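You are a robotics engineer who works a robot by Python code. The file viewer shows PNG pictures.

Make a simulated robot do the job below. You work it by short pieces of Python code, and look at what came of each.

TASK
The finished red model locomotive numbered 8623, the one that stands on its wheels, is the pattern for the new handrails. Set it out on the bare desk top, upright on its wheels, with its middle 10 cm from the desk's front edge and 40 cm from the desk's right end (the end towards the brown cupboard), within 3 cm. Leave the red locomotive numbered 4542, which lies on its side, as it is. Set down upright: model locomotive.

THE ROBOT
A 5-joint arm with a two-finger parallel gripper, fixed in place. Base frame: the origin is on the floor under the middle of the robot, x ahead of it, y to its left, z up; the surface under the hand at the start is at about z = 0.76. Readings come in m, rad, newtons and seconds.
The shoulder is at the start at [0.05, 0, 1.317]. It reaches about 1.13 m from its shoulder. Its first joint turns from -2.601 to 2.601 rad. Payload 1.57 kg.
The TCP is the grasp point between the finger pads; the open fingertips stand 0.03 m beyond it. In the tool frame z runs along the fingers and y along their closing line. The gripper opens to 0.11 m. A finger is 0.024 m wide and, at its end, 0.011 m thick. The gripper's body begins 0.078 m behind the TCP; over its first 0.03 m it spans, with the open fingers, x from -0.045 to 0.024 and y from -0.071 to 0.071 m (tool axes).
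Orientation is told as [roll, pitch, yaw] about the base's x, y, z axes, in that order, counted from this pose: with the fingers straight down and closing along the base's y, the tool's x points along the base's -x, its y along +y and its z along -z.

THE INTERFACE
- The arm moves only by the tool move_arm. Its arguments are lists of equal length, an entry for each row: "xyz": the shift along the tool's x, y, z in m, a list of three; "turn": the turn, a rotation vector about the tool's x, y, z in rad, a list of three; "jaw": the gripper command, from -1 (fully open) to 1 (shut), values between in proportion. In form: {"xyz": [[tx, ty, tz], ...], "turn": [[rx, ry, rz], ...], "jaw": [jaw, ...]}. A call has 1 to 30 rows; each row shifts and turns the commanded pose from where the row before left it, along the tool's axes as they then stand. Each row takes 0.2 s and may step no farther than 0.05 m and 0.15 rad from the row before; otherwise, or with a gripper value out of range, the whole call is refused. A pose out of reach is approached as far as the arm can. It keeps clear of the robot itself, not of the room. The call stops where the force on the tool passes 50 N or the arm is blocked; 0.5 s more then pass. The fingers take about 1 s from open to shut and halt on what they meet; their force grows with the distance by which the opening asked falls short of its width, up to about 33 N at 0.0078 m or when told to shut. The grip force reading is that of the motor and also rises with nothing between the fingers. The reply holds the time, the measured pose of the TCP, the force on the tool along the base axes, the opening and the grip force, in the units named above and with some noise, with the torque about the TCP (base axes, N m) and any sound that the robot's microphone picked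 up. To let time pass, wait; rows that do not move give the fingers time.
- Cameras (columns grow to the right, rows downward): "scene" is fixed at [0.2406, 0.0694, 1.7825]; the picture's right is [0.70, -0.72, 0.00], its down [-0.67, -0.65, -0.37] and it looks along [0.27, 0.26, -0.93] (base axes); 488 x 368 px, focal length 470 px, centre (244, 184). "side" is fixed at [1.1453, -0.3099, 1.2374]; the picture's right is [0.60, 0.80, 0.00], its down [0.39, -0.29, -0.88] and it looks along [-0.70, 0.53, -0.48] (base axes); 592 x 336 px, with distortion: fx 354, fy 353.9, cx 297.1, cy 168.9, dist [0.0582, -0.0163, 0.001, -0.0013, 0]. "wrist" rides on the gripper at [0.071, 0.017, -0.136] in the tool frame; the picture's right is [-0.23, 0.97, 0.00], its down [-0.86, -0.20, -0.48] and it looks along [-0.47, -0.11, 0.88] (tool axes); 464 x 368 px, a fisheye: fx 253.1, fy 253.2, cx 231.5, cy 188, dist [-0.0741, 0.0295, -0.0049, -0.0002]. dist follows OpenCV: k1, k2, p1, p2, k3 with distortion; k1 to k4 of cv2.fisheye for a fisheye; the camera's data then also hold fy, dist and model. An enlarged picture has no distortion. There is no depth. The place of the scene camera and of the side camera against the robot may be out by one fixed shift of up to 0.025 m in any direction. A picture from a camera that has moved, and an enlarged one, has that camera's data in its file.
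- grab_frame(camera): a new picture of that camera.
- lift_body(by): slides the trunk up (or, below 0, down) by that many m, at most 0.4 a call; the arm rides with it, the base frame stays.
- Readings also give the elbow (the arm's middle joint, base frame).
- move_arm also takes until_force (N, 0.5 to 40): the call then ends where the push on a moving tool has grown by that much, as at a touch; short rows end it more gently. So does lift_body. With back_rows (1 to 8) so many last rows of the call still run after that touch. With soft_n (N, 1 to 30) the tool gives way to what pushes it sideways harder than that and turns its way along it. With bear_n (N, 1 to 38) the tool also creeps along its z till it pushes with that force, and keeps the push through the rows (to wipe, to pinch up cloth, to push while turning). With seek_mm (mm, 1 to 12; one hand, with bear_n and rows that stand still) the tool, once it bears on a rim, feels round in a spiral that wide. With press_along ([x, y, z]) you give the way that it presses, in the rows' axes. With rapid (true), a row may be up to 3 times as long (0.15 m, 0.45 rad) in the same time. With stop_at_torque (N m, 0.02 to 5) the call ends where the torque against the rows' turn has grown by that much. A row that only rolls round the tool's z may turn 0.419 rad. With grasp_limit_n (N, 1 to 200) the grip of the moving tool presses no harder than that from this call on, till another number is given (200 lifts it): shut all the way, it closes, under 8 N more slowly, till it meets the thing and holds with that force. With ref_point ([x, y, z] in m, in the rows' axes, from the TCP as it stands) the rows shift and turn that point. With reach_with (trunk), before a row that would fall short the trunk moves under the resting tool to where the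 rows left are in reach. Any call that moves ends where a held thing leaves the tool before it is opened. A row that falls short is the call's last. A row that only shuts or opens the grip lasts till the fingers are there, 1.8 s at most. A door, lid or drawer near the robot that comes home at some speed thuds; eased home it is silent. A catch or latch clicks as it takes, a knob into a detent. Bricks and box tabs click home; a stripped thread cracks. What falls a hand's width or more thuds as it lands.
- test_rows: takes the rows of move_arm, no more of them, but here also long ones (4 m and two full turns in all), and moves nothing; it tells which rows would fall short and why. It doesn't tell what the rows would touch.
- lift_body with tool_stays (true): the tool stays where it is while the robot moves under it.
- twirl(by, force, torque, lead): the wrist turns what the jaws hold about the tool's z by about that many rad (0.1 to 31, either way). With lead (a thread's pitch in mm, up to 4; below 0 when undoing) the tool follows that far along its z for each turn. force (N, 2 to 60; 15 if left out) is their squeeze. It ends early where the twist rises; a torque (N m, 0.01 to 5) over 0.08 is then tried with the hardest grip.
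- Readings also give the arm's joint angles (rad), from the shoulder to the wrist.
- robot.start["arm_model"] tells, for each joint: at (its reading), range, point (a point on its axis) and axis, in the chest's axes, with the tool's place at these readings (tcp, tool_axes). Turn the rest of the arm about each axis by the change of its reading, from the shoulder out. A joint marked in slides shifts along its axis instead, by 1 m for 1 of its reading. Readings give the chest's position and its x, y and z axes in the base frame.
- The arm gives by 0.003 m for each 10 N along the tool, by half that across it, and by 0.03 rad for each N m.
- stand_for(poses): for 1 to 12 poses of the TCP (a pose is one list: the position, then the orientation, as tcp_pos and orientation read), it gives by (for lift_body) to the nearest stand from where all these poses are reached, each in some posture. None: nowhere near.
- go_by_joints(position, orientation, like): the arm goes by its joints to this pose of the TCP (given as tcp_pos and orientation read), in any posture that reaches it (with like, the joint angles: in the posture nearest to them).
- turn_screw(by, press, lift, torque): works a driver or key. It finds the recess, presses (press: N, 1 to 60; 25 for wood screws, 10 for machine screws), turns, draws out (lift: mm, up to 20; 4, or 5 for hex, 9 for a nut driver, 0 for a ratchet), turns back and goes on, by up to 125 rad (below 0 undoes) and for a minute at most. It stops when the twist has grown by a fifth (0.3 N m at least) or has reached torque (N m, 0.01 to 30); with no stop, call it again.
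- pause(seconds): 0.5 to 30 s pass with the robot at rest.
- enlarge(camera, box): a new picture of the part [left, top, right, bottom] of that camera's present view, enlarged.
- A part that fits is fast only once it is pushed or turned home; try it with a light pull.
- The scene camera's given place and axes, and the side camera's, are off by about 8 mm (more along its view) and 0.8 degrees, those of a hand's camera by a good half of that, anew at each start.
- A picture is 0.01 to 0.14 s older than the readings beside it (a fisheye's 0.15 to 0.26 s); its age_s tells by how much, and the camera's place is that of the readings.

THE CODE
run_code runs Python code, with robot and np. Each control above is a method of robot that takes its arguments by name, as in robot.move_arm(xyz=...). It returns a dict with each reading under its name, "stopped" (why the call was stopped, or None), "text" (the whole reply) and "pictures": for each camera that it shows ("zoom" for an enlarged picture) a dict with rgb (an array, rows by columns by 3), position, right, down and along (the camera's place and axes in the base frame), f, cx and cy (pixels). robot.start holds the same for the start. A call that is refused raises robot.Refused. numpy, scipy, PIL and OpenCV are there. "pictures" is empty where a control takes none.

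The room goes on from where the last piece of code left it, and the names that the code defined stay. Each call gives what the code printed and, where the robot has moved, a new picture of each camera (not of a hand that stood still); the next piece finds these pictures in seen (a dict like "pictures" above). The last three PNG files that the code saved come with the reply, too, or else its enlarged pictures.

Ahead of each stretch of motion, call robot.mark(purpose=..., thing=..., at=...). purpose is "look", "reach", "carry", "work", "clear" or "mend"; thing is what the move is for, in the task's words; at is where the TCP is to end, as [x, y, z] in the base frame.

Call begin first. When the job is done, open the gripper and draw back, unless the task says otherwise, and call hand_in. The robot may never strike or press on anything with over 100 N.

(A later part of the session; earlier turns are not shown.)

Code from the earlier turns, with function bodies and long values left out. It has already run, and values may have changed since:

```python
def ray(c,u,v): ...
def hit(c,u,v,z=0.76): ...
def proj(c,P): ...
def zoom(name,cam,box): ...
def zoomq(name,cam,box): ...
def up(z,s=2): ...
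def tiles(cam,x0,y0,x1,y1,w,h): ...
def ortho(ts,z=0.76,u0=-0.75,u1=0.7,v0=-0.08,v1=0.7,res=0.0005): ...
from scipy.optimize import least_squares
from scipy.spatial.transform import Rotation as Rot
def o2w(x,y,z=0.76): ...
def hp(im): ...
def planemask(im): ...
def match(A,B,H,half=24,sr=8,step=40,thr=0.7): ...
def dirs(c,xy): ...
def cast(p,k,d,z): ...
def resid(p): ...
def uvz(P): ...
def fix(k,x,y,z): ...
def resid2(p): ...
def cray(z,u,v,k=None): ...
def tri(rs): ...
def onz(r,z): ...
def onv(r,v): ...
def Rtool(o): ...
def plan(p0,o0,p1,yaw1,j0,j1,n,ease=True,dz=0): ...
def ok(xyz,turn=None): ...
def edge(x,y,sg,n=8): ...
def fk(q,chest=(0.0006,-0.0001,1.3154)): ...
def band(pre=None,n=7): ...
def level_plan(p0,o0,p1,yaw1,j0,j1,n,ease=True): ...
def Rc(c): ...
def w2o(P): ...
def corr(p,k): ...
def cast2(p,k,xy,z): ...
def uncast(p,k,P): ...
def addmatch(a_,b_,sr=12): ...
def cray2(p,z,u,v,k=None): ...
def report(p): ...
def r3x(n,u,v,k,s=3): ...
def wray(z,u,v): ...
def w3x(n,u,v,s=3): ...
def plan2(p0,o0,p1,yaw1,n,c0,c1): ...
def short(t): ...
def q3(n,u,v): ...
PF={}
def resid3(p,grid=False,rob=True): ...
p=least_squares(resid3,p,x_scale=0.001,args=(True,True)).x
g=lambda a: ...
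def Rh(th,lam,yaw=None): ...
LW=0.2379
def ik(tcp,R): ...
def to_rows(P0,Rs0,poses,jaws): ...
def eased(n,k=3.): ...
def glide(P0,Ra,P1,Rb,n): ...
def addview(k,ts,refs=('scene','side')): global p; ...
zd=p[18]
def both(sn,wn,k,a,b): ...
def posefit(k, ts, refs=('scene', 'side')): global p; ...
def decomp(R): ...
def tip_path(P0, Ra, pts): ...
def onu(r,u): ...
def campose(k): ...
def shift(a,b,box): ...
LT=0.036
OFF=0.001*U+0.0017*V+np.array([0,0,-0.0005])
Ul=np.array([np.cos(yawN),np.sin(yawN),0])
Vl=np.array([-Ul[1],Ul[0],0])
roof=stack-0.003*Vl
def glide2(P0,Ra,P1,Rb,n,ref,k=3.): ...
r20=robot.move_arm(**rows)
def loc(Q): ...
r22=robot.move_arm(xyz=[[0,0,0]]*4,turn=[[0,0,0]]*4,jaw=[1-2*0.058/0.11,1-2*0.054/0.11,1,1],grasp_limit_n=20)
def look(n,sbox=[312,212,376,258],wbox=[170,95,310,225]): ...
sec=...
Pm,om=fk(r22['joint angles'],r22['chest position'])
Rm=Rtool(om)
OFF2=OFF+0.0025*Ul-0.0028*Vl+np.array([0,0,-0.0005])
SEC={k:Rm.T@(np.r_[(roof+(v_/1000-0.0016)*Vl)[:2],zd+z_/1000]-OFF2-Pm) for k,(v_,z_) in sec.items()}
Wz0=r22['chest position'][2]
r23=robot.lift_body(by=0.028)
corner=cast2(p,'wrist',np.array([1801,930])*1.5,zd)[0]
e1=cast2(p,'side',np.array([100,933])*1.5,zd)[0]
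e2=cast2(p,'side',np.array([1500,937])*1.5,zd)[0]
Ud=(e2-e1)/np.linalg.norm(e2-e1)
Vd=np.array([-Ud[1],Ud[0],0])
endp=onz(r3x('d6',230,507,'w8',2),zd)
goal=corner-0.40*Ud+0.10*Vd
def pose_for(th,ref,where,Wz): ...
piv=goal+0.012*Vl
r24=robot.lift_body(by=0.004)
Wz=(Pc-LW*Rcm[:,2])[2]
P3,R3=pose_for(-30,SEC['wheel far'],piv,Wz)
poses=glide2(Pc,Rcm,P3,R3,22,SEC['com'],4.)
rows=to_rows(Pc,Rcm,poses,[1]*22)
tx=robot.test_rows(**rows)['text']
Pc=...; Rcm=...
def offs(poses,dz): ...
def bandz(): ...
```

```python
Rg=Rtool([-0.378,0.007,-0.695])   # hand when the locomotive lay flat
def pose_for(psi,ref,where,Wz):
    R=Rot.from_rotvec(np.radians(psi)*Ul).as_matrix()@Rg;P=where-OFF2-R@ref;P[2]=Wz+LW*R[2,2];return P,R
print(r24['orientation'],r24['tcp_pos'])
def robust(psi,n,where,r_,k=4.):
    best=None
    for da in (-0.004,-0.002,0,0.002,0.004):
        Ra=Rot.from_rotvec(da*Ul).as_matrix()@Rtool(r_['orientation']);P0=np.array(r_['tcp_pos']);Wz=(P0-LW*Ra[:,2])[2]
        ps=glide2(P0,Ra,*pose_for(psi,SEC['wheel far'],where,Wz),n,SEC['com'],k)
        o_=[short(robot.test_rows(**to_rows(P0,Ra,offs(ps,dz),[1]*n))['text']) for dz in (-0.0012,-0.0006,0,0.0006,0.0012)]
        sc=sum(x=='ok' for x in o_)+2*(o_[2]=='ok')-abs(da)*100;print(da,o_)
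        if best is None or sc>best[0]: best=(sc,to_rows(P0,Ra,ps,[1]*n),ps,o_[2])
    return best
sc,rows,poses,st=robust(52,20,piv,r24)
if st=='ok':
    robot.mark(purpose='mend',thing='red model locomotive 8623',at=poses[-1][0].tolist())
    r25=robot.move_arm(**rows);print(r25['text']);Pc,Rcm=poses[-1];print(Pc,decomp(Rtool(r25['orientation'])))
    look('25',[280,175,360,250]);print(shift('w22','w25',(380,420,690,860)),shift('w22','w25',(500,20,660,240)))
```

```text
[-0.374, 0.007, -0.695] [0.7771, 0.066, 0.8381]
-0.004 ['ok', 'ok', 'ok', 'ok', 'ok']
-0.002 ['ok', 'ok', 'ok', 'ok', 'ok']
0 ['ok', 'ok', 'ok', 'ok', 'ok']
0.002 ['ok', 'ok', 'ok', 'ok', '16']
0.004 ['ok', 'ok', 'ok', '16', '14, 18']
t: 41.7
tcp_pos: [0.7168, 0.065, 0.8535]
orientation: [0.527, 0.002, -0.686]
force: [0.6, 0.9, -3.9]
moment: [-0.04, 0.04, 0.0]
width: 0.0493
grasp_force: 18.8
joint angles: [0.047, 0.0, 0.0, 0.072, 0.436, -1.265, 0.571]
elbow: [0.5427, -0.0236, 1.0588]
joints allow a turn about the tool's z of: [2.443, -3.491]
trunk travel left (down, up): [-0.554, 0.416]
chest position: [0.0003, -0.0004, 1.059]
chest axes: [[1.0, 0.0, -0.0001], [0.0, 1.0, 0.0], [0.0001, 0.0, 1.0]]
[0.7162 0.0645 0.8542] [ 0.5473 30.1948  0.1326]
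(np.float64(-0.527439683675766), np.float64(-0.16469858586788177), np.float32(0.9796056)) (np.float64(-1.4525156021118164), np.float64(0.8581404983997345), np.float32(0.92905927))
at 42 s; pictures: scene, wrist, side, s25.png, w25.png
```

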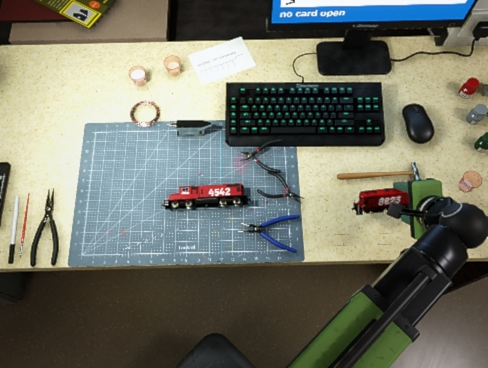

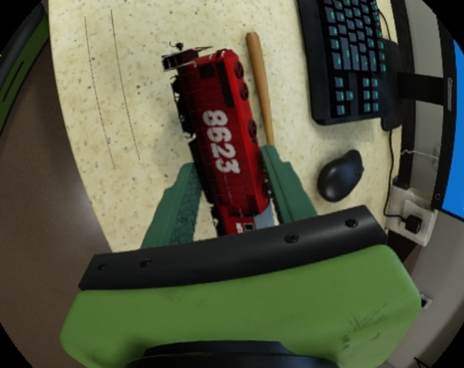

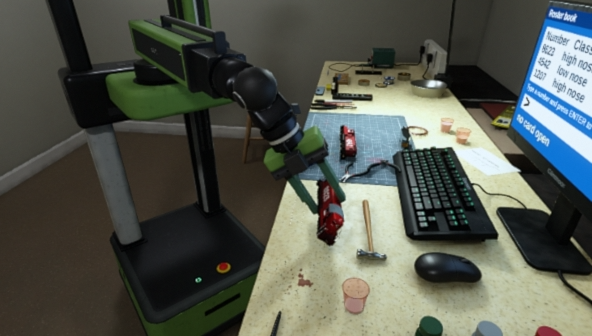

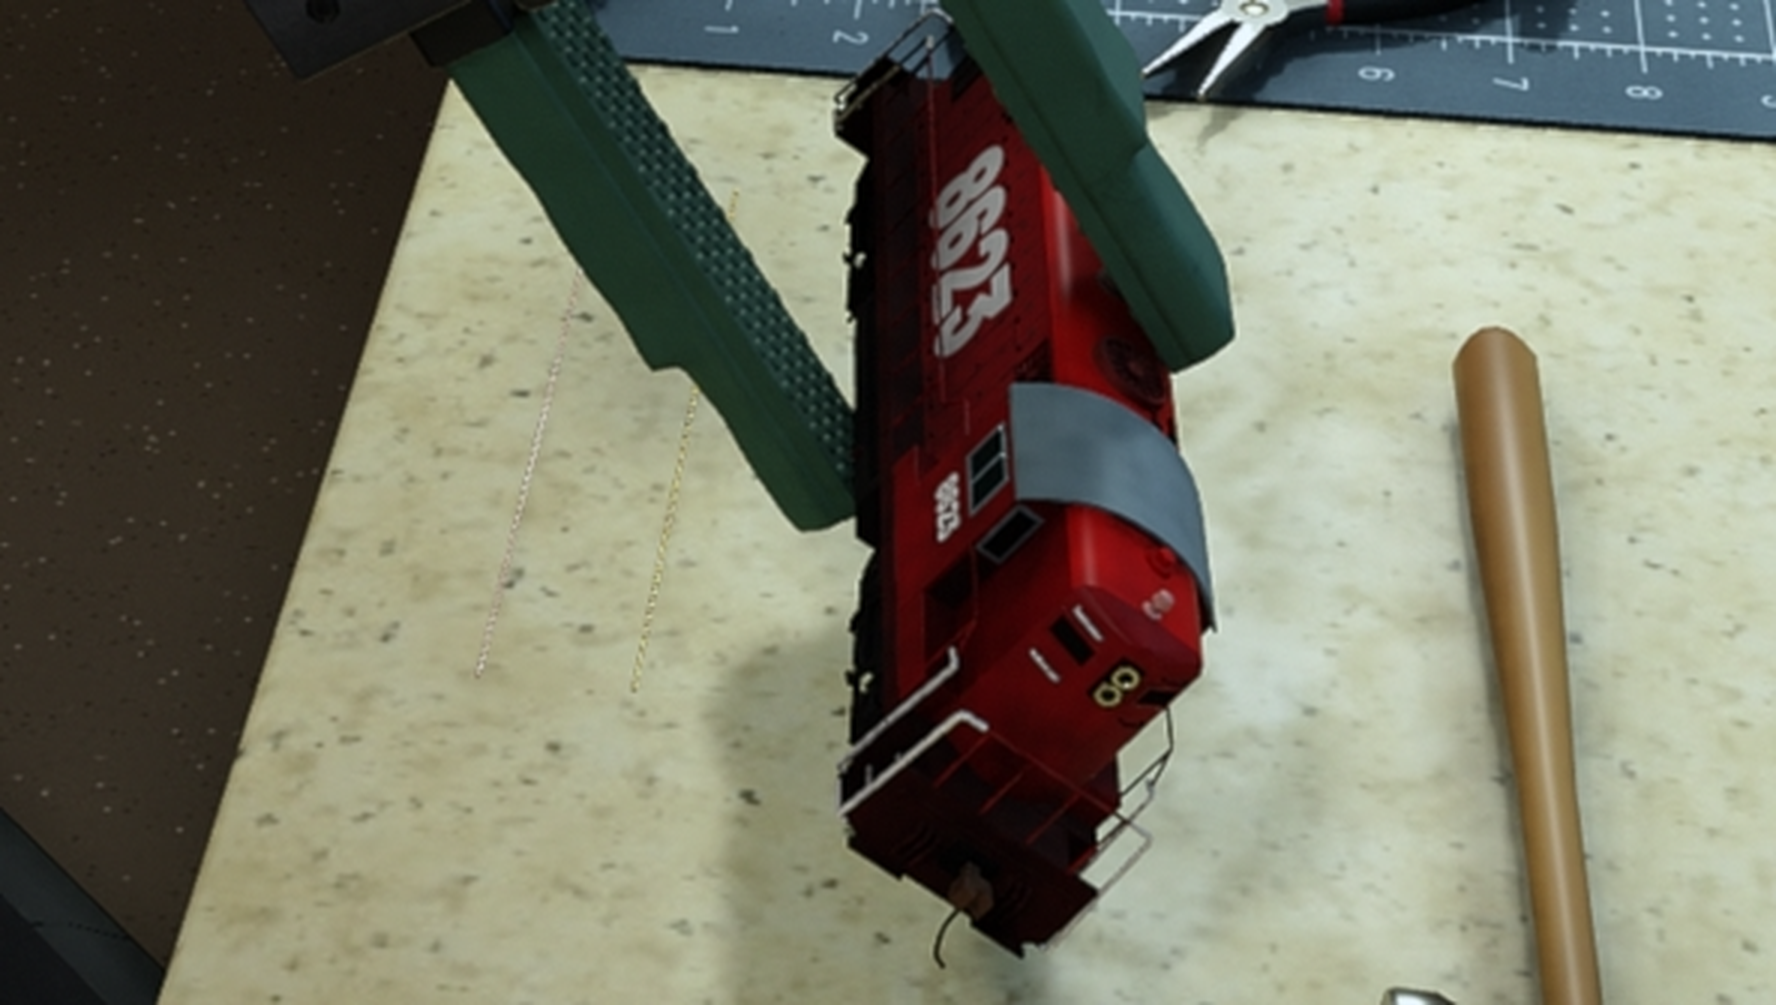

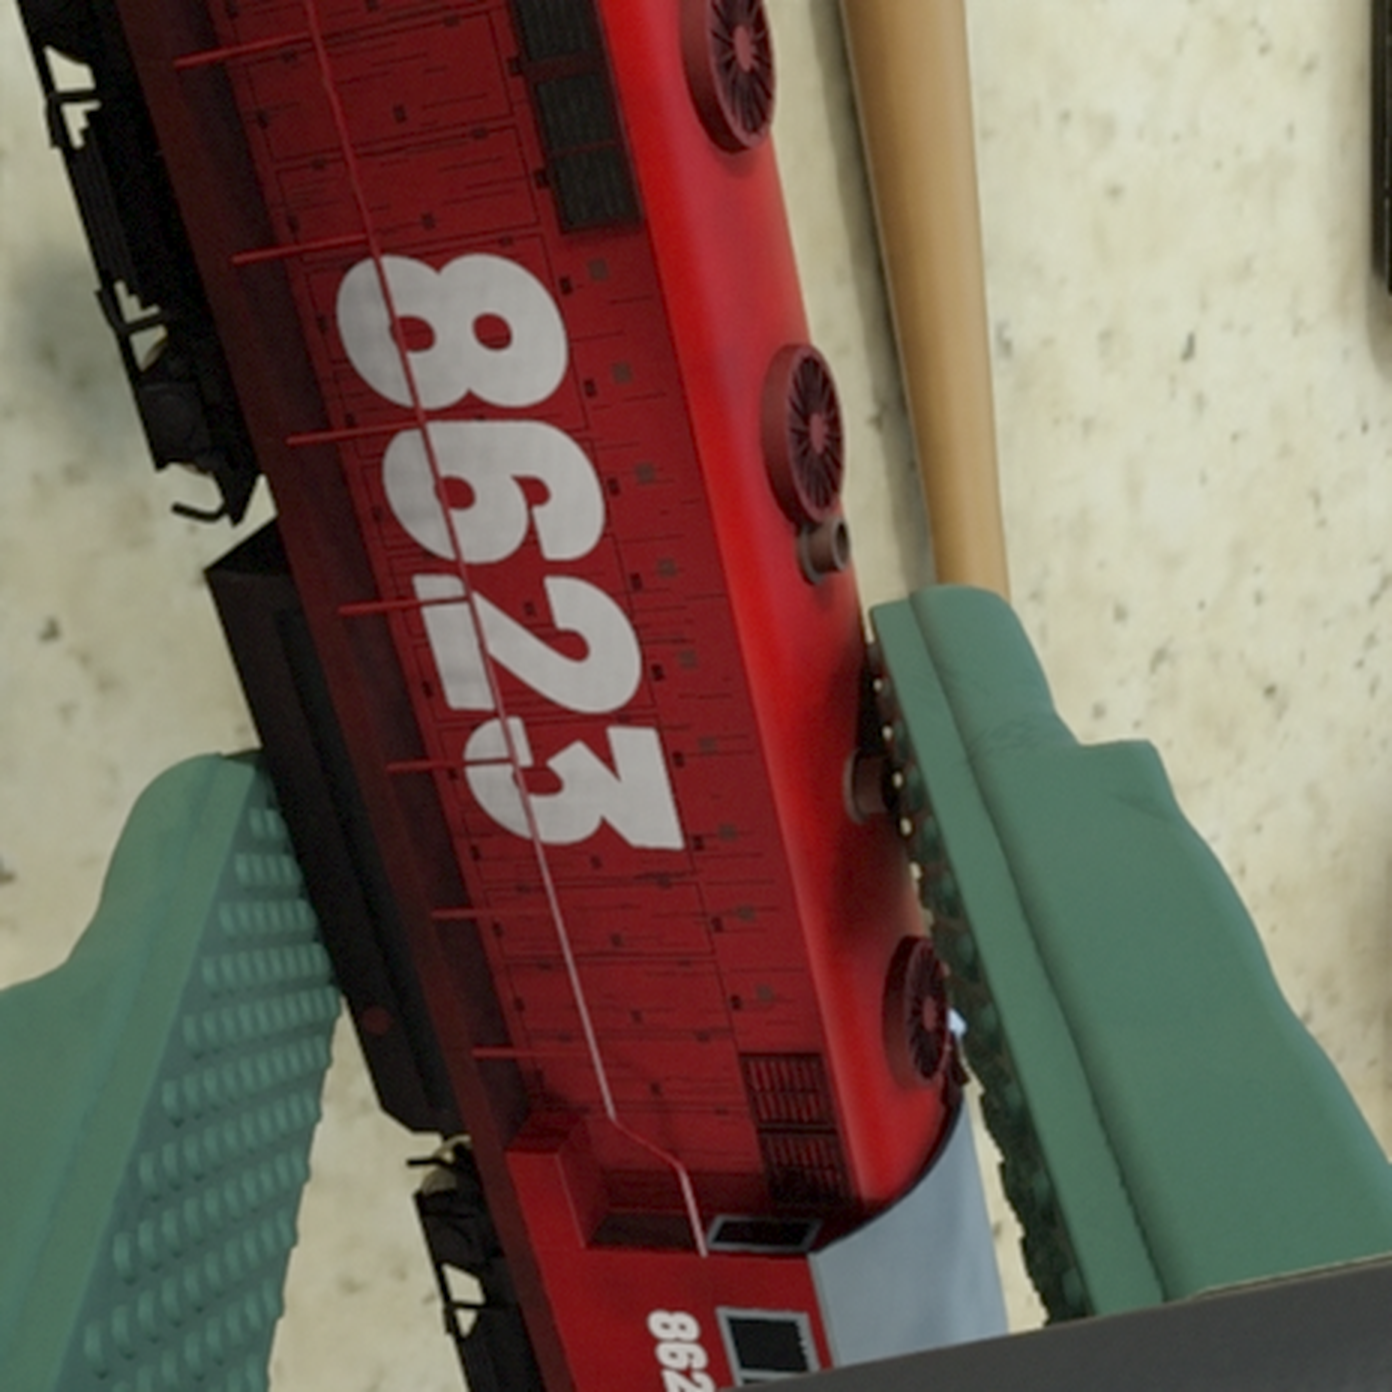

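```python
robot.mark(purpose='mend',thing='red model locomotive 8623',at=pose_for(69,SEC['wheel far'],piv,0.966)[0].tolist())
r26=robot.lift_body(by=-0.030);print(r26['chest position'],r26['stopped'],r26['width'])
sc,rows,poses,st=robust(69.2,12,piv,r26,3.)
assert st=='ok' and r26['stopped'] is None
r27=robot.move_arm(**rows);print(r27['text']);print(decomp(Rtool(r27['orientation'])))
def heights(r_):
    P,o=fk(r_['joint angles'],r_['chest position']);R=Rtool(o)
    return {k:round(float(1000*((P+OFF2+R@q)[2]-zd)),1) for k,q in SEC.items()}
h=heights(r27);print(h)
if r27['stopped'] is None and 'out of reach' not in r27['text']:
    r28=robot.lift_body(by=-(min(h.values())-6)/1000);print(r28['text']);print(heights(r28))
    look('28',[285,205,350,262]);print(shift('w22','w28',(380,420,690,860)))
```

```text
[-0.0003, 0.0001, 1.0295] None 0.0493
-0.004 ['ok', 'ok', 'ok', 'ok', 'ok']
-0.002 ['ok', 'ok', 'ok', 'ok', 'ok']
0 ['ok', 'ok', 'ok', 'ok', 'ok']
0.002 ['ok', 'ok', 'ok', 'ok', 'ok']
0.004 ['ok', 'ok', 'ok', 'ok', 'ok']
t: 45.6
tcp_pos: [0.7051, 0.052, 0.8692]
orientation: [0.827, 0.002, -0.695]
force: [-0.6, -0.3, -2.9]
moment: [-0.04, 0.05, 0.01]
width: 0.0493
grasp_force: 19.2
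joint angles: [0.152, 0.0, 0.0, 0.03, 0.749, -1.182, 0.391]
elbow: [0.4963, -0.0666, 1.0304]
joints allow a turn about the tool's z of: [2.618, -3.316]
trunk travel left (down, up): [-0.524, 0.446]
chest position: [-0.0003, 0.0001, 1.0298]
chest axes: [[1.0, 0.0, -0.0001], [0.0, 1.0, -0.0001], [0.0001, 0.0001, 1.0]]
[-0.0262 47.3835  0.1692]
{'step far': 63.9, 'wheel far': 63.6, 'wheel near': 70.5, 'step near': 76.4, 'cab far': 100.9, 'roof far': 108.6, 'roof near': 116.9, 'com': 89.3, 'bottom mid': 67.1, 'near tip out': 63.5, 'far tip out': 116.3, 'body': 114.9}
t: 46.8
tcp_pos: [0.7047, 0.0518, 0.8106]
orientation: [0.831, 0.002, -0.698]
force: [-0.1, 0.5, -2.6]
moment: [-0.04, 0.05, 0.04]
width: 0.0493
grasp_force: 19.2
joint angles: [0.154, 0.0, 0.0, 0.03, 0.754, -1.18, 0.387]
elbow: [0.4964, -0.067, 0.972]
trunk travel left (down, up): [-0.466, 0.504]
chest position: [-0.0005, 0.0003, 0.9705]
chest axes: [[1.0, 0.0, -0.0001], [0.0, 1.0, 0.0], [0.0001, 0.0, 1.0]]
{'step far': 5.6, 'wheel far': 5.4, 'wheel near': 12.1, 'step near': 18.0, 'cab far': 42.7, 'roof far': 50.4, 'roof near': 58.6, 'com': 31.1, 'bottom mid': 8.7, 'near tip out': 5.1, 'far tip out': 58.1, 'body': 56.0}
(np.float64(-0.40393204987049103), np.float64(-0.32018016278743744), np.float32(0.93559283))
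at 47 s; pictures: scene, wrist, side, s28.png, w28.png
```

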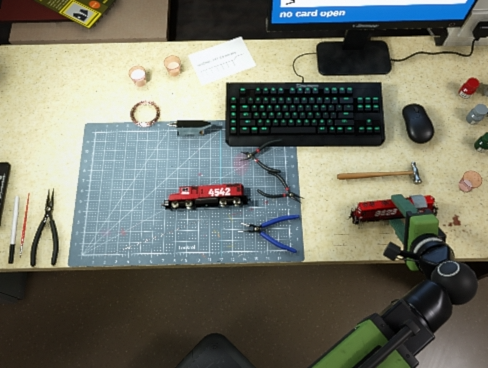

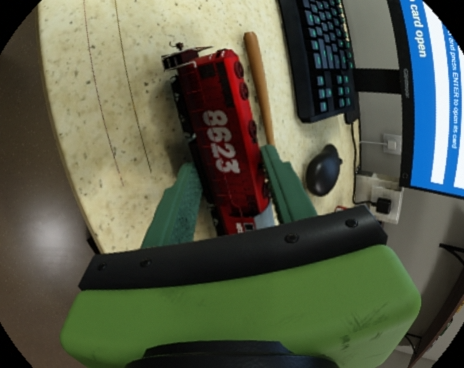

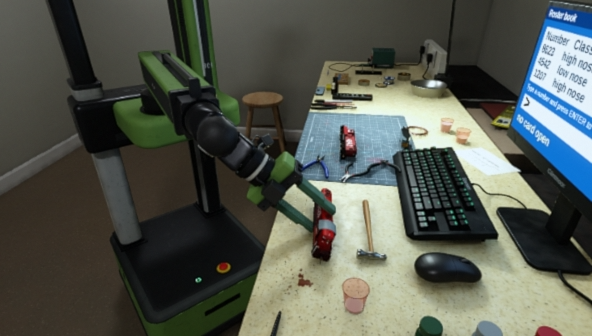

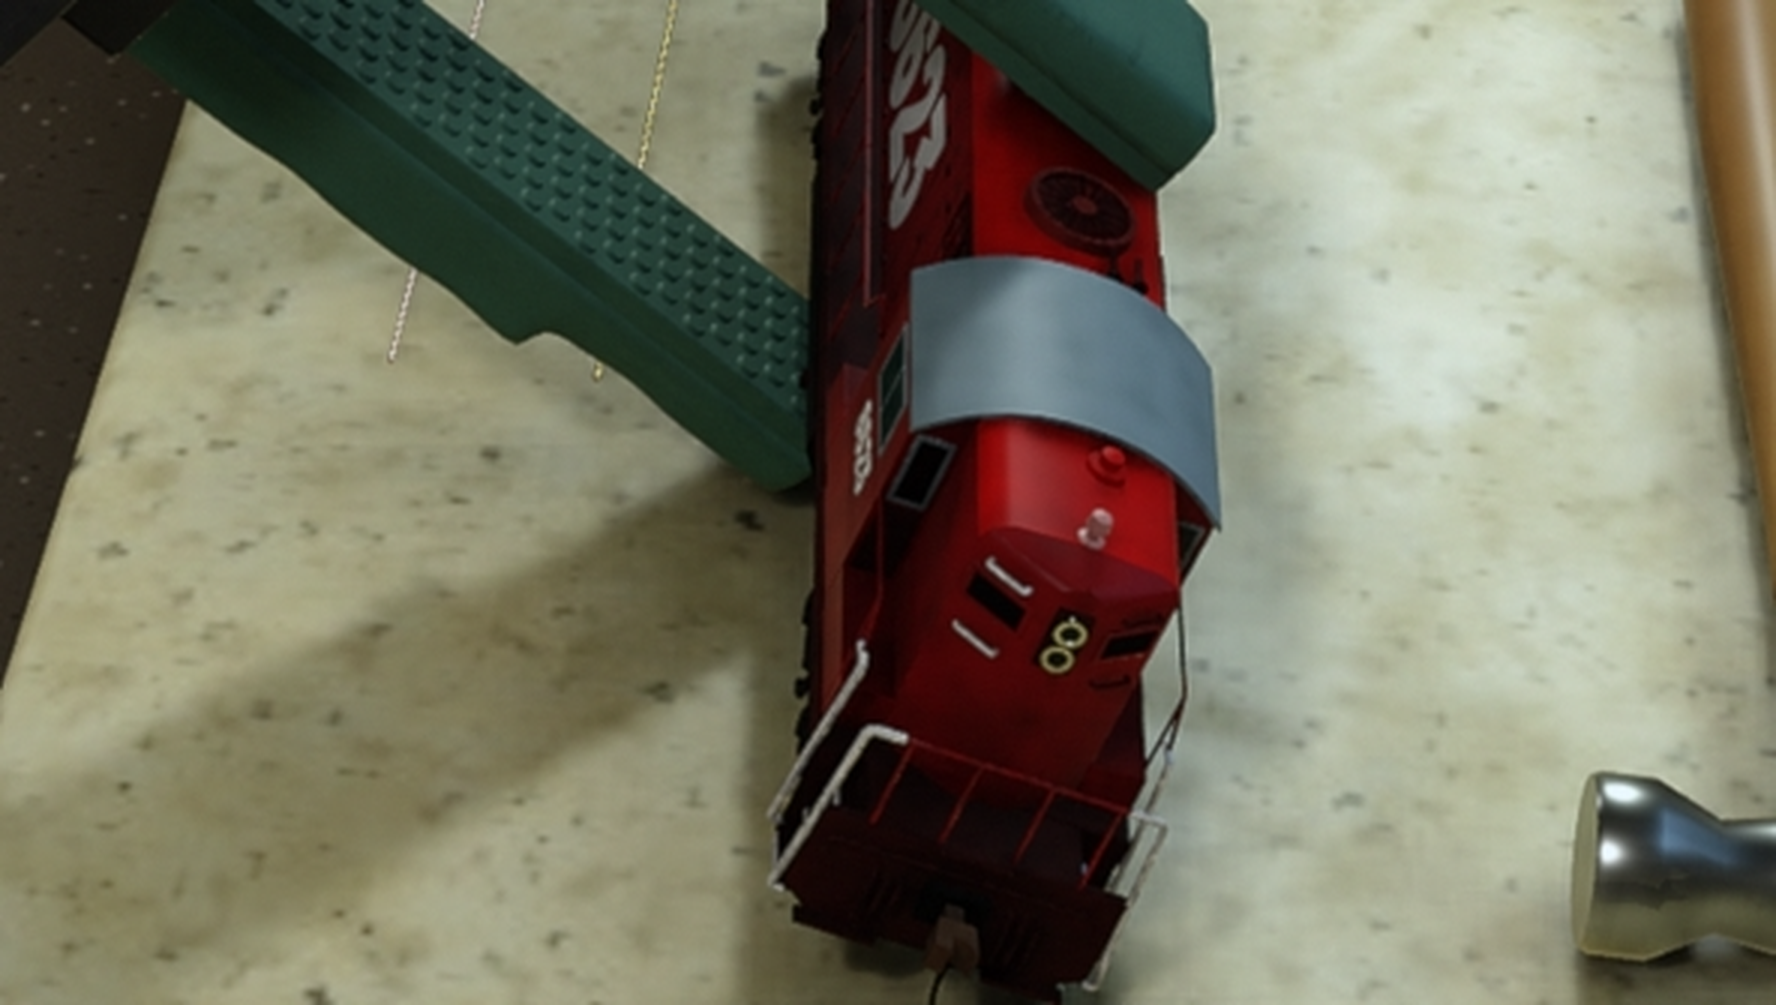

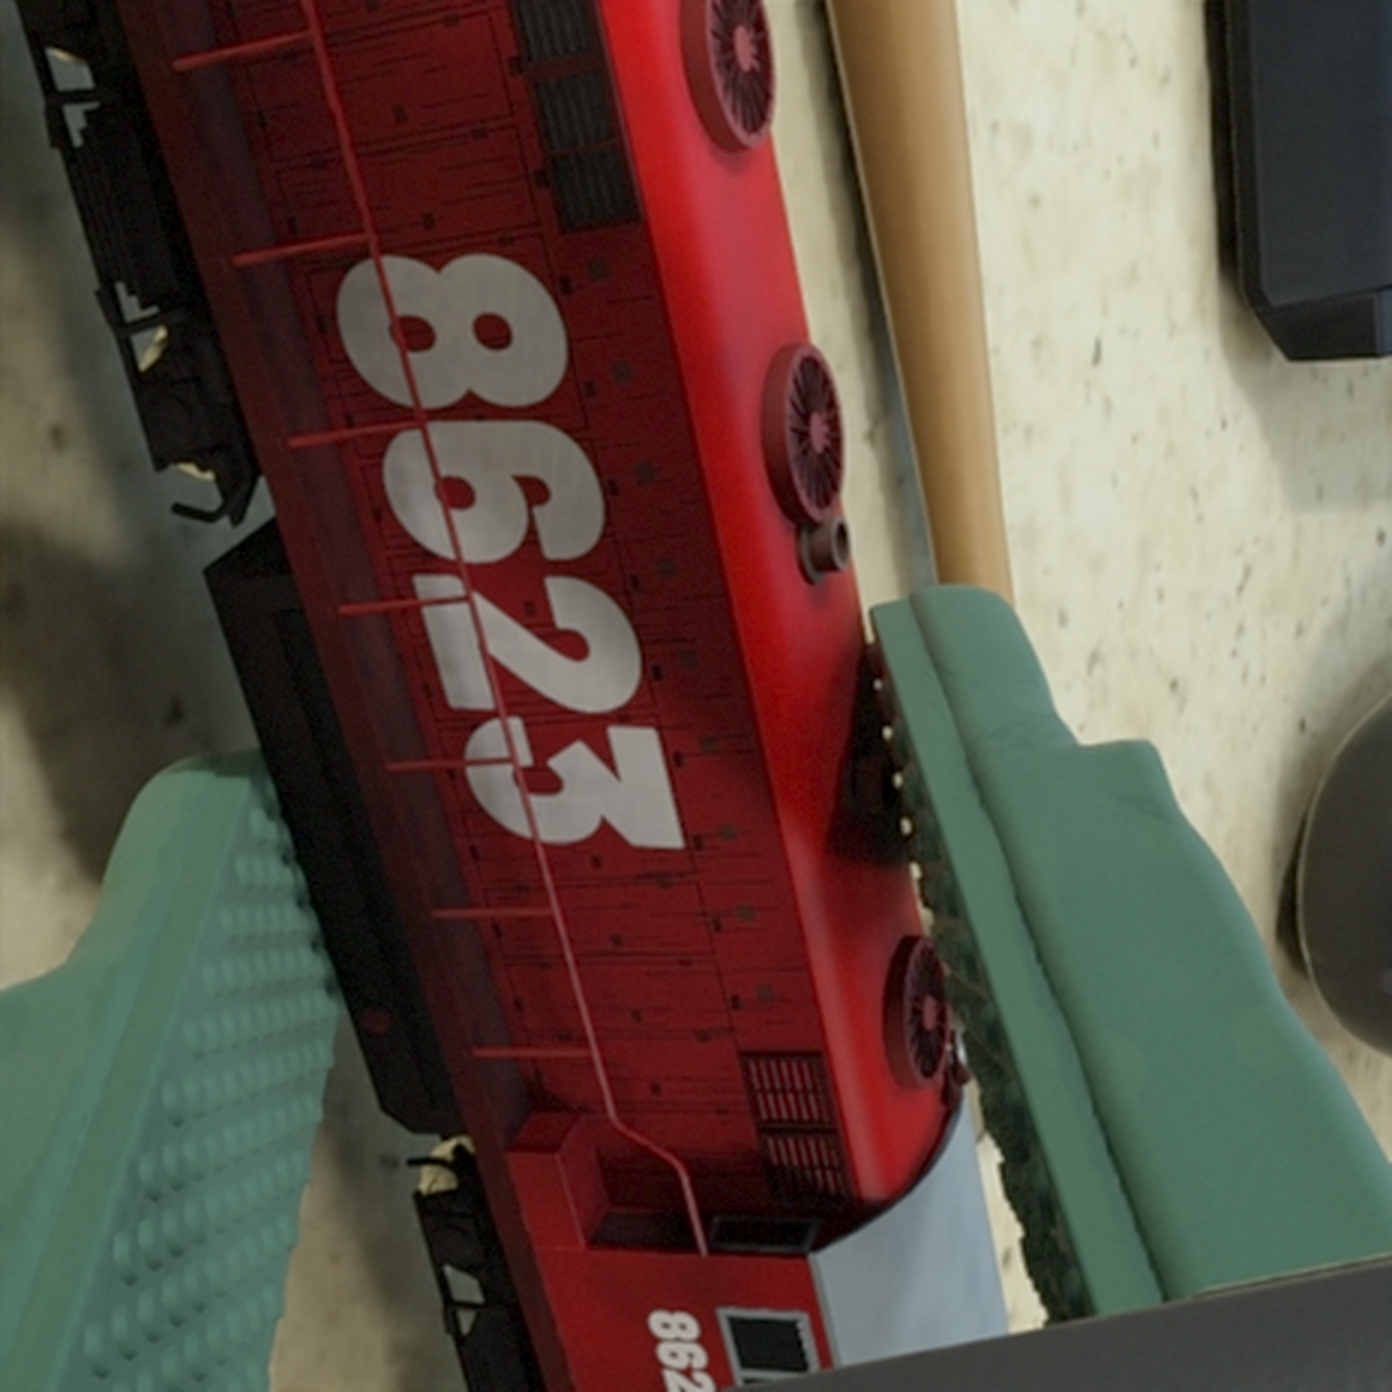

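```python
posefit('w28',tiles('wrist',40,0,340,220,100,110))
def locg(Q): return (np.array([(Q-goal)@Ul,(Q-goal)@Vl,Q[2]-zd])*1000).round(1)
# loco points fixed to the wrist camera: take them from the first view with the loco's shift in the pinch allowed for
pts={'stack':(879,785),'3top':(683,849),'grille':(641,221),'cab':(809,1254),'filler':(376,1022),'tank corner +U':(381,1110)}
X=np.array([PF['m'+k] for k in pts]);rays=[r3x('w28',*pts[k],'w28') for k in pts];X0=X.mean(0)
srays=[(PF['mcab'],r3x('s28',910,270,'side'))]
def tf(x,Q): return Rot.from_rotvec(x[:3]).apply(Q-X0)+x[3:]
def f(x): return np.concatenate([np.cross(tf(x,Q)-o,d) for Q,(o,d) in list(zip(X,rays))+srays])*1000
s=least_squares(f,np.r_[np.radians(70)*Ul,goal+[0,0,0.03]],x_scale=0.001);print(np.abs(s.fun).max(),np.degrees([s.x[:3]@Ul,s.x[:3]@Vl,s.x[2]]))
for k,(v_,z_) in sec.items():
    print(k,[locg(tf(s.x,np.r_[(roof+v_/1000*Vl+a*Ul)[:2],zd+z_/1000])) for a in (-0.07,0.07)])
P,e=both('s28','w28','w28',(910,270),(809,1254));print('cab',locg(P),e,locg(tf(s.x,PF['mcab'])))
o,R=campose('w20');Rm20=Rtool(r20['orientation'])
o2,R2_=campose('w28')
for k,dy_ in (('near tip',+0.00825),('far tip',-0.00825)):
    Q=PF['m'+k]+Rm20[:,1]*dy_;Q=o2+R2_@(R.T@(Q-o));print(k,locg(Q),locg(Q-np.sign(dy_)*0.0101*Rtool(r28['orientation'])[:,1]))
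up(zoomq('c28','scene',[340,185,445,240]),3).save('c28.png')
```

```text
scene w28 54 0.0
side w28 14 0.0
w28 [-0.0019 -0.0042  0.0041 -0.0029  0.0023 -0.0006] 0.045221540384554615
1.1571236018797226 [70.3916 -3.6629 -1.6515]
step far [array([-65.1,  22.2,   4. ]), array([74.6, 14.3,  8.7])]
wheel far [array([-65.6,  13.6,   3.6]), array([74.1,  5.6,  8.3])]
wheel near [array([-66.8,  -4.3,   9.9]), array([ 72.9, -12.2,  14.6])]
step near [array([-67.3, -10.7,  15.7]), array([ 72.4, -18.6,  20.4])]
cab far [array([-65.6,  35.1,  41.4]), array([74.1, 27.1, 46. ])]
roof far [array([-66.1,  31.4,  49. ]), array([73.6, 23.5, 53.7])]
roof near [array([-67.5,   9.8,  56.7]), array([72.2,  1.9, 61.4])]
com [array([-66.5,  12.4,  29.3]), array([73.2,  4.5, 33.9])]
bottom mid [array([-66.2,   4.6,   6.8]), array([73.5, -3.3, 11.4])]
cab [37.2 -3.5 56.6] [1.2 1.2] [36.5 -3.4 56.5]
near tip [ 12.9 -11.1  17.1] [ 12.9 -17.9   9.6]
far tip [-9.5 23.3 55.2] [-9.5 30.1 62.7]
at 47 s; pictures: c28.png
```

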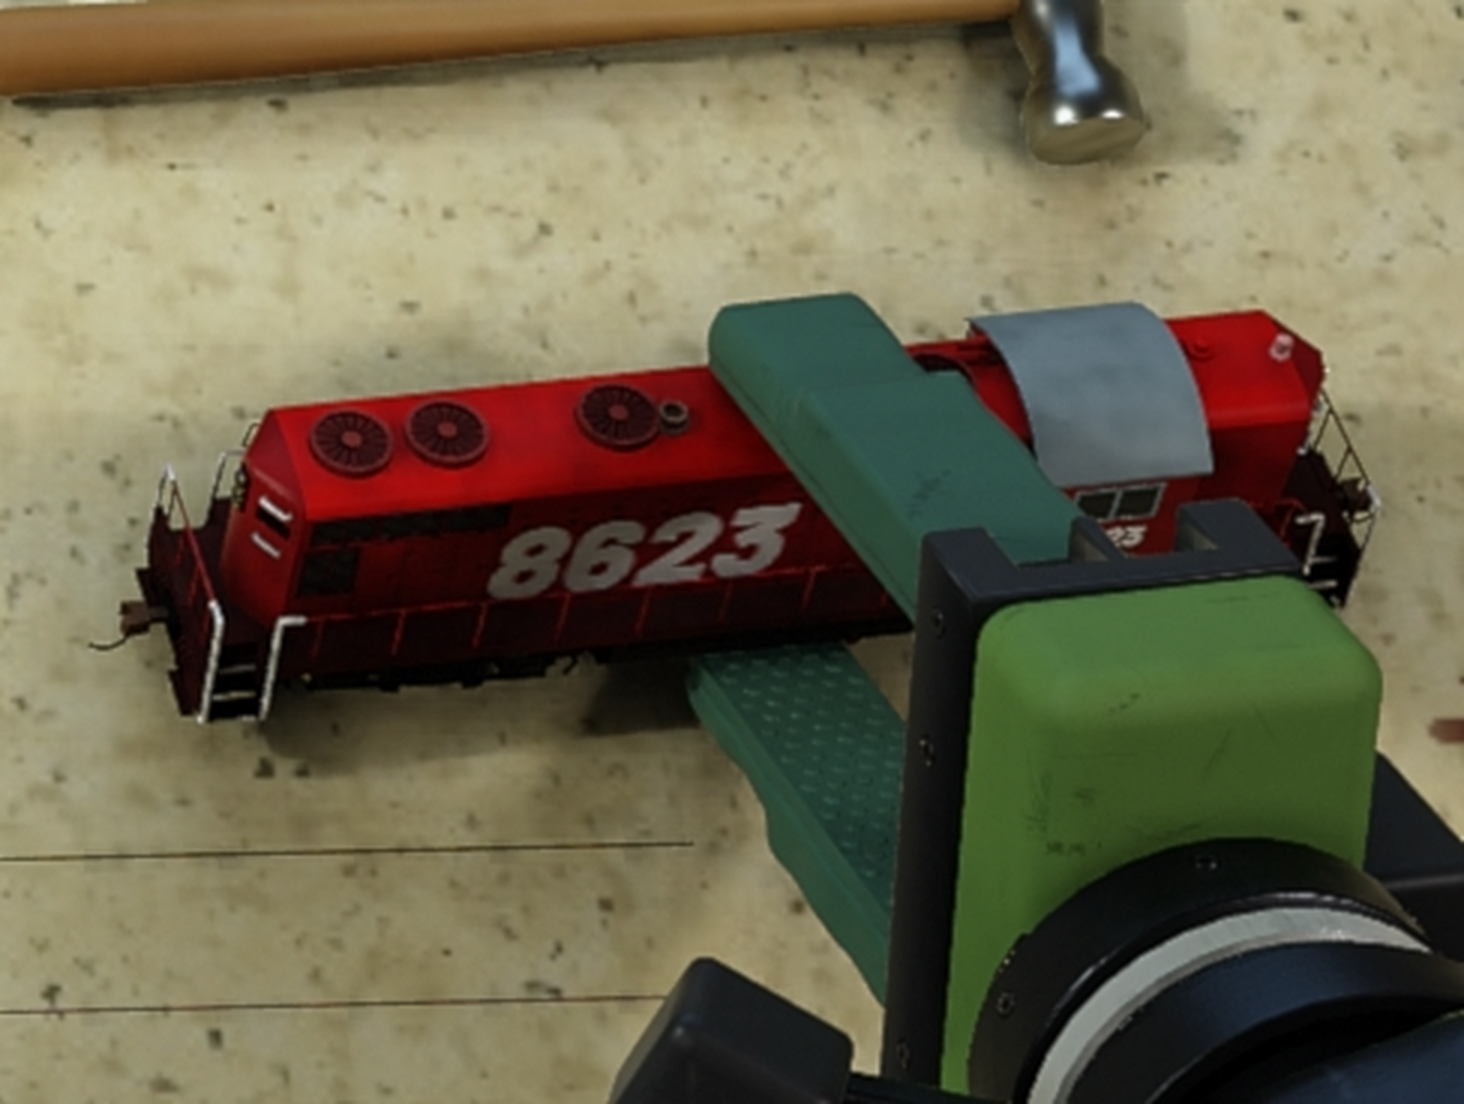

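```python
Q={}
for n,a,b in [('cab front near',(912,430),(1212,471)),('cab front far',(1220,528),(1135,304)),('cab rear far',(1212,368),(967,319)),('beacon',(1101,517),(1281,344)),('rail front near',(868,734),(1376,497))]:
    P,e=tri([r3x('s28',*a,'side'),r3x('c28',*b,'scene')]);Q[n]=P;print(n,locg(P),np.array(e))
ph=np.radians(90-69.3-0.7)
def zof(y,h): return y*np.sin(ph)+h*np.cos(ph)   # y towards the near side
print('wheel far height by cab',locg(Q['cab front near'])[2]-(zof(17.5,43.1)-zof(-9.5,0)),'by beacon',locg(Q['beacon'])[2]-(zof(0,51.6)-zof(-9.5,0)))
print('fan1',locg(onz(r3x('c28',351,438,'scene'),Q['beacon'][2]-0.0015)))
```

```text
cab front near [62.3 -4.4 53.7] [0.1 0.1]
cab front far [62.6 28.4 42. ] [0.3 0.3]
cab rear far [35.5 28.8 42.1] [0.3 0.3]
beacon [77.7 14.7 55.3] [0.3 0.3]
rail front near [93.2 -7.8 39.2] [0.8 0.8]
wheel far height by cab 3.964704174334294 by beacon 3.5626694058532777
fan1 [-69.1  15.8  53.8]
at 47 s; pictures: none, as the robot has not moved
```

```python
robot.mark(purpose='mend',thing='red model locomotive 8623',at=(np.array(r28['tcp_pos'])+[0,0,-0.0035]).tolist())
r29=robot.lift_body(by=-0.0034);print(r29['text'])
up(zoomq('s29','side',[285,205,350,262]),3).save('s29.png');up(zoomq('c29','scene',[340,185,445,240]),3).save('c29.png')
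d=shift('s28','s29',(950,500,1180,700));d2=shift('c28','c29',(1150,290,1340,480));print(d,d2)
P,e=tri([r3x('s29',1101+d[0],517+d[1],'side'),r3x('c29',1281+d2[0],344+d2[1],'scene')]);print(locg(P),e)
```

```text
t: 47.5
tcp_pos: [0.7063, 0.0513, 0.8069]
orientation: [0.829, 0.001, -0.699]
force: [0.5, 0.4, -3.6]
moment: [-0.05, 0.06, 0.01]
width: 0.0493
grasp_force: 19.2
joint angles: [0.154, 0.0, 0.0, 0.03, 0.752, -1.182, 0.389]
elbow: [0.4945, -0.0659, 0.9716]
trunk travel left (down, up): [-0.463, 0.507]
chest position: [0.0, 0.0001, 0.968]
chest axes: [[1.0, 0.0, -0.0001], [0.0, 1.0, 0.0], [0.0001, 0.0, 1.0]]
(np.float64(-6.42575615644455), np.float64(22.272117018699646), np.float32(0.97025925)) (np.float64(-5.858903132379055), np.float64(9.606773436069489), np.float32(0.9923305))
[77.7 14.2 52.3] [np.float64(0.3), np.float64(0.3)]
at 48 s; pictures: scene, wrist, side, s29.png, c29.png
```

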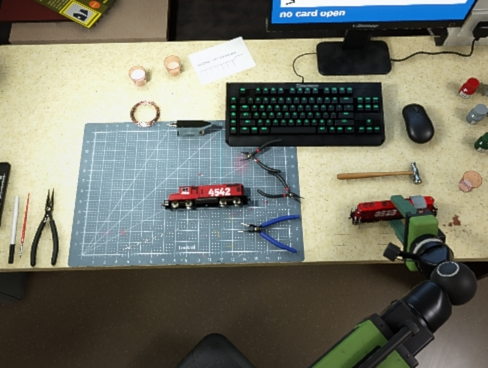

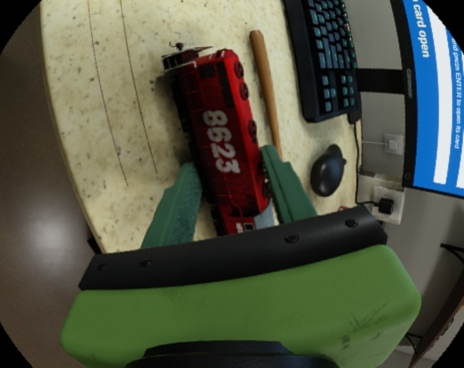

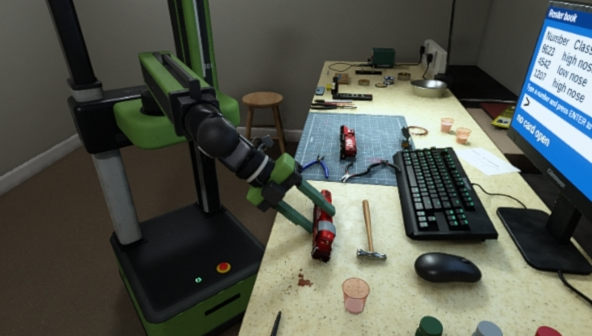

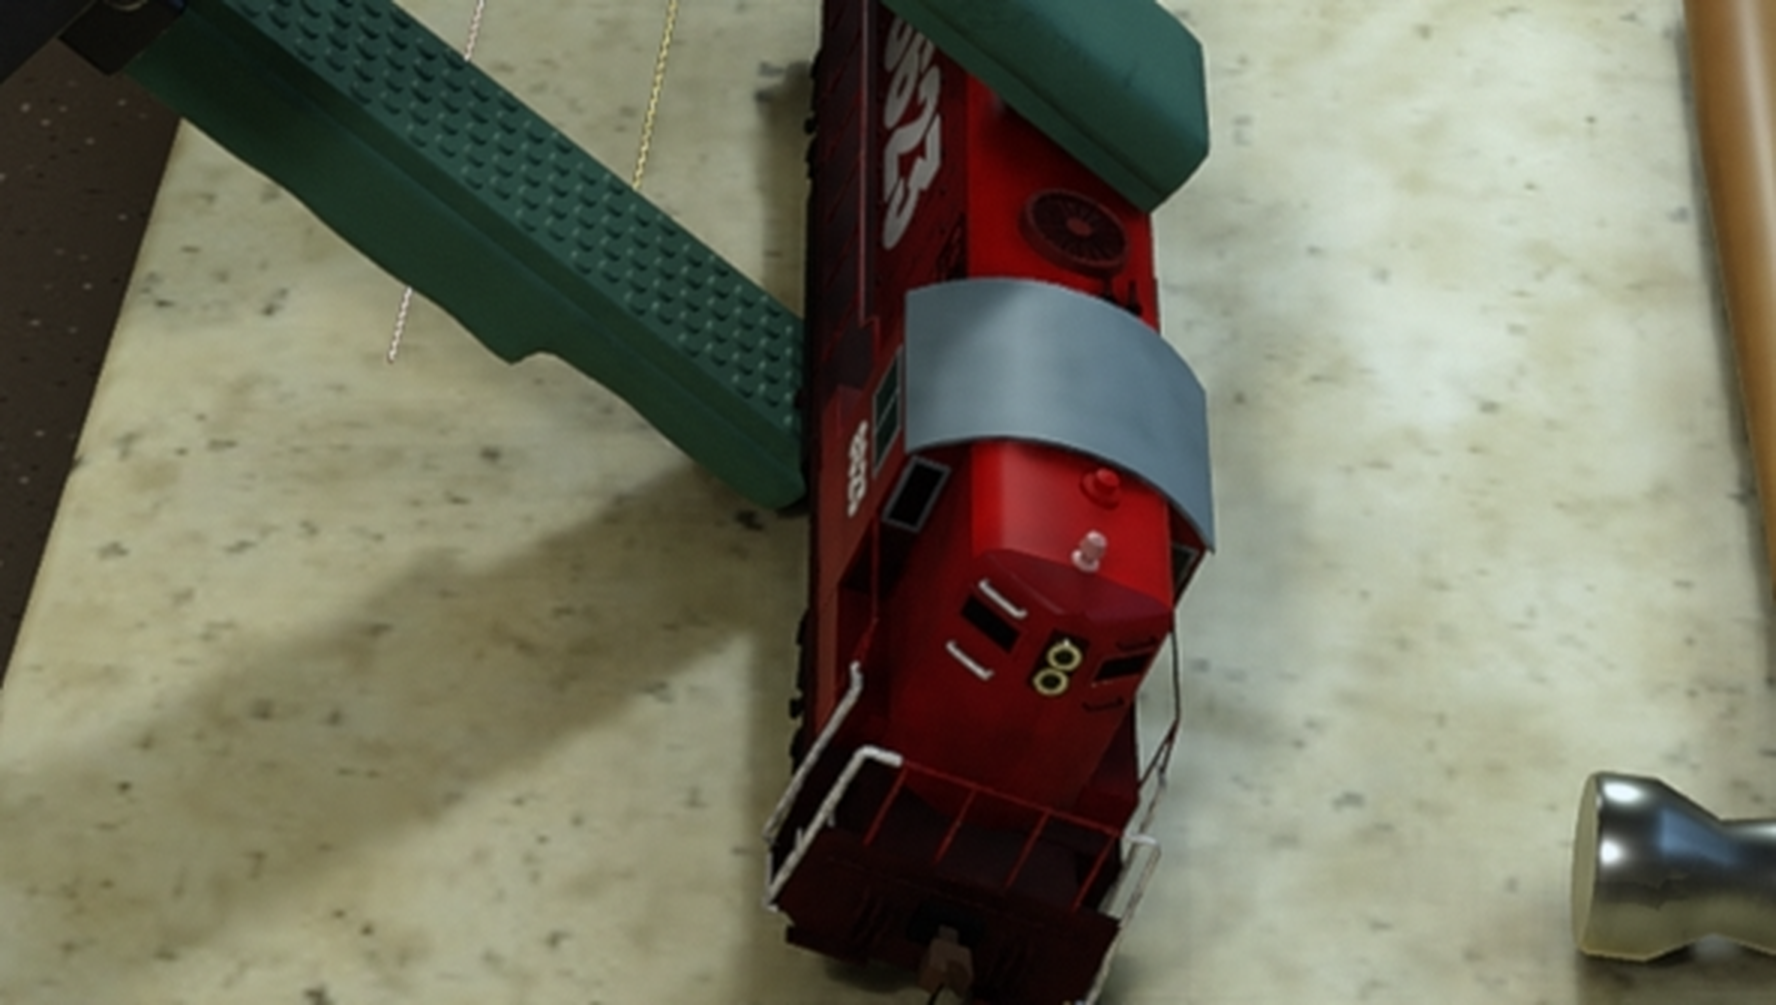

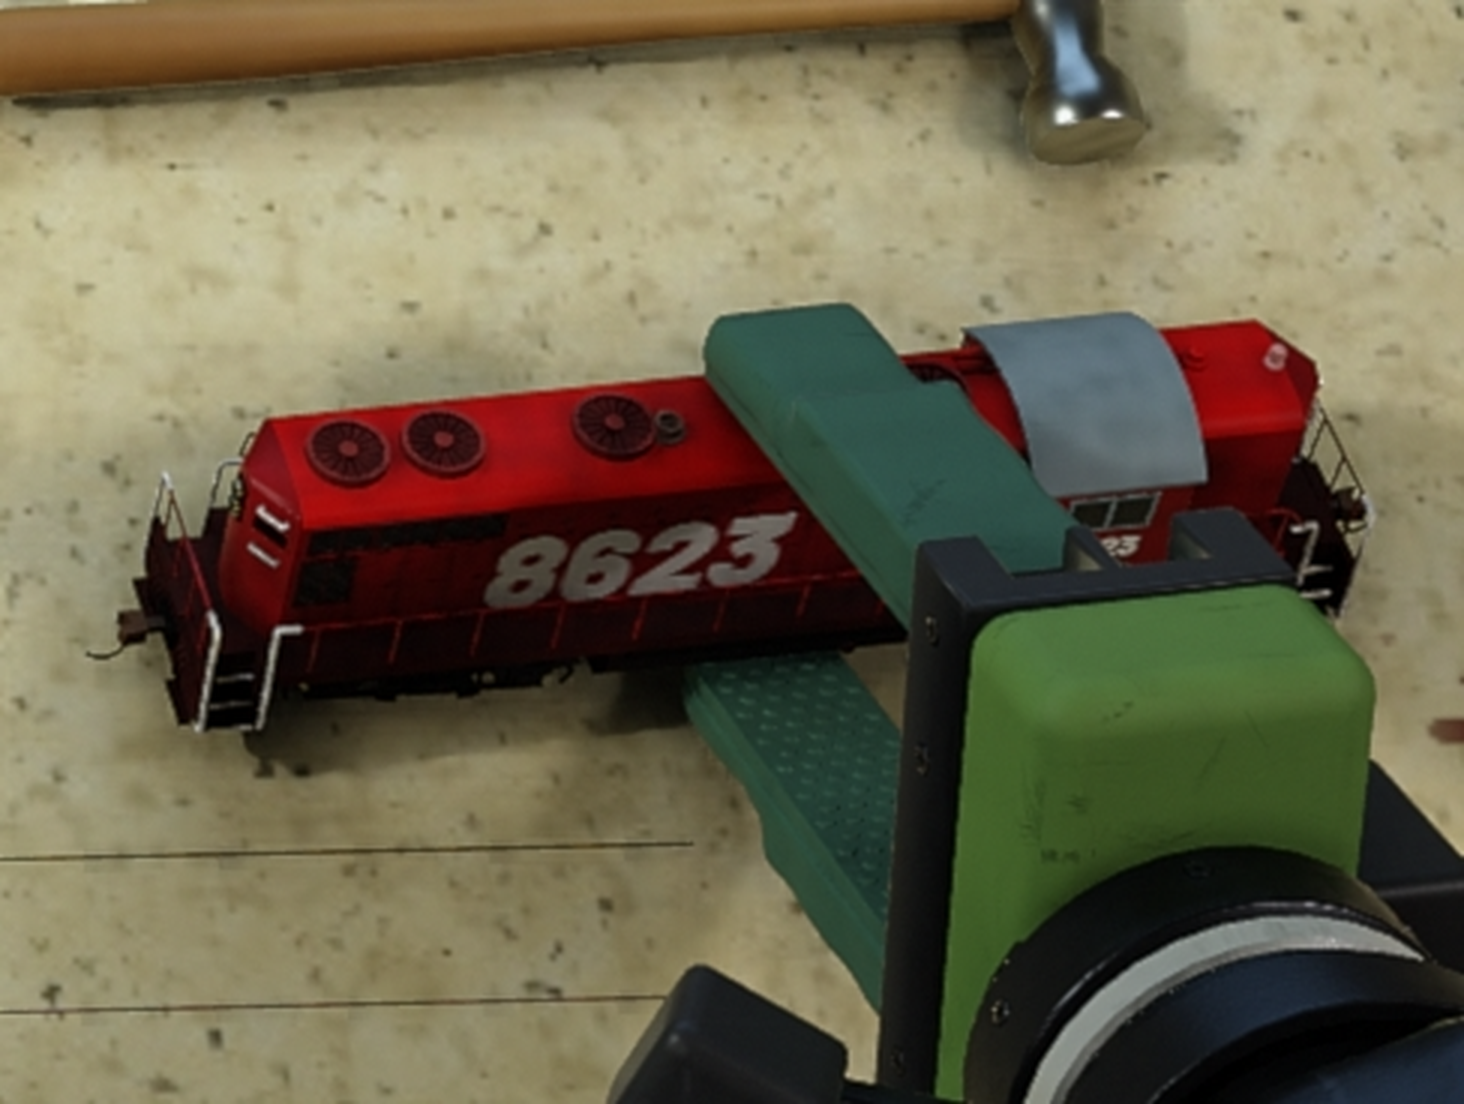

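```python
jr=1-2*0.0535/0.11
robot.mark(purpose='mend',thing='red model locomotive 8623',at=r29['tcp_pos'])
r30=robot.move_arm(xyz=[[0,0,0]]*3,turn=[[0,0,0]]*3,jaw=[jr]*3);print(r30['text'])
def look2(n):
    up(zoomq('s'+n,'side',[285,205,350,262]),3).save('s'+n+'.png');up(zoomq('c'+n,'scene',[340,185,445,240]),3).save('c'+n+'.png')
look2('30')
d=shift('s28','s30',(950,500,1180,700));d2=shift('c28','c30',(1150,290,1340,480));print(d,d2,shift('s28','s30',(760,720,1000,950)))
P,e=tri([r3x('s30',1101+d[0],517+d[1],'side'),r3x('c30',1281+d2[0],344+d2[1],'scene')]);print(locg(P),e)
```

```text
t: 48.5
tcp_pos: [0.706, 0.052, 0.8081]
orientation: [0.829, 0.0, -0.696]
force: [1.3, 0.5, 3.5]
mean force: [1.95, 1.03, 3.07]
moment: [0.03, -0.1, 0.03]
width: 0.0528
grasp_force: 0.0
joint angles: [0.152, 0.0, 0.0, 0.03, 0.752, -1.18, 0.387]
elbow: [0.4945, -0.0659, 0.9716]
joints allow a turn about the tool's z of: [2.618, -3.316]
trunk travel left (down, up): [-0.463, 0.507]
chest position: [-0.0003, 0.0001, 0.968]
chest axes: [[1.0, 0.0, 0.0002], [0.0, 1.0, 0.0], [-0.0002, 0.0, 1.0]]
(np.float64(1.0727980434894562), np.float64(32.36010892689228), np.float32(0.91570747)) (np.float64(-8.722329296171665), np.float64(7.244548290967941), np.float32(0.97655416)) (np.float64(9.798473238945007), np.float64(39.077606700360775), np.float32(0.93559396))
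[77.9 15.  51.2] [np.float64(0.3), np.float64(0.3)]
at 49 s; pictures: scene, wrist, side, s30.png, c30.png
```

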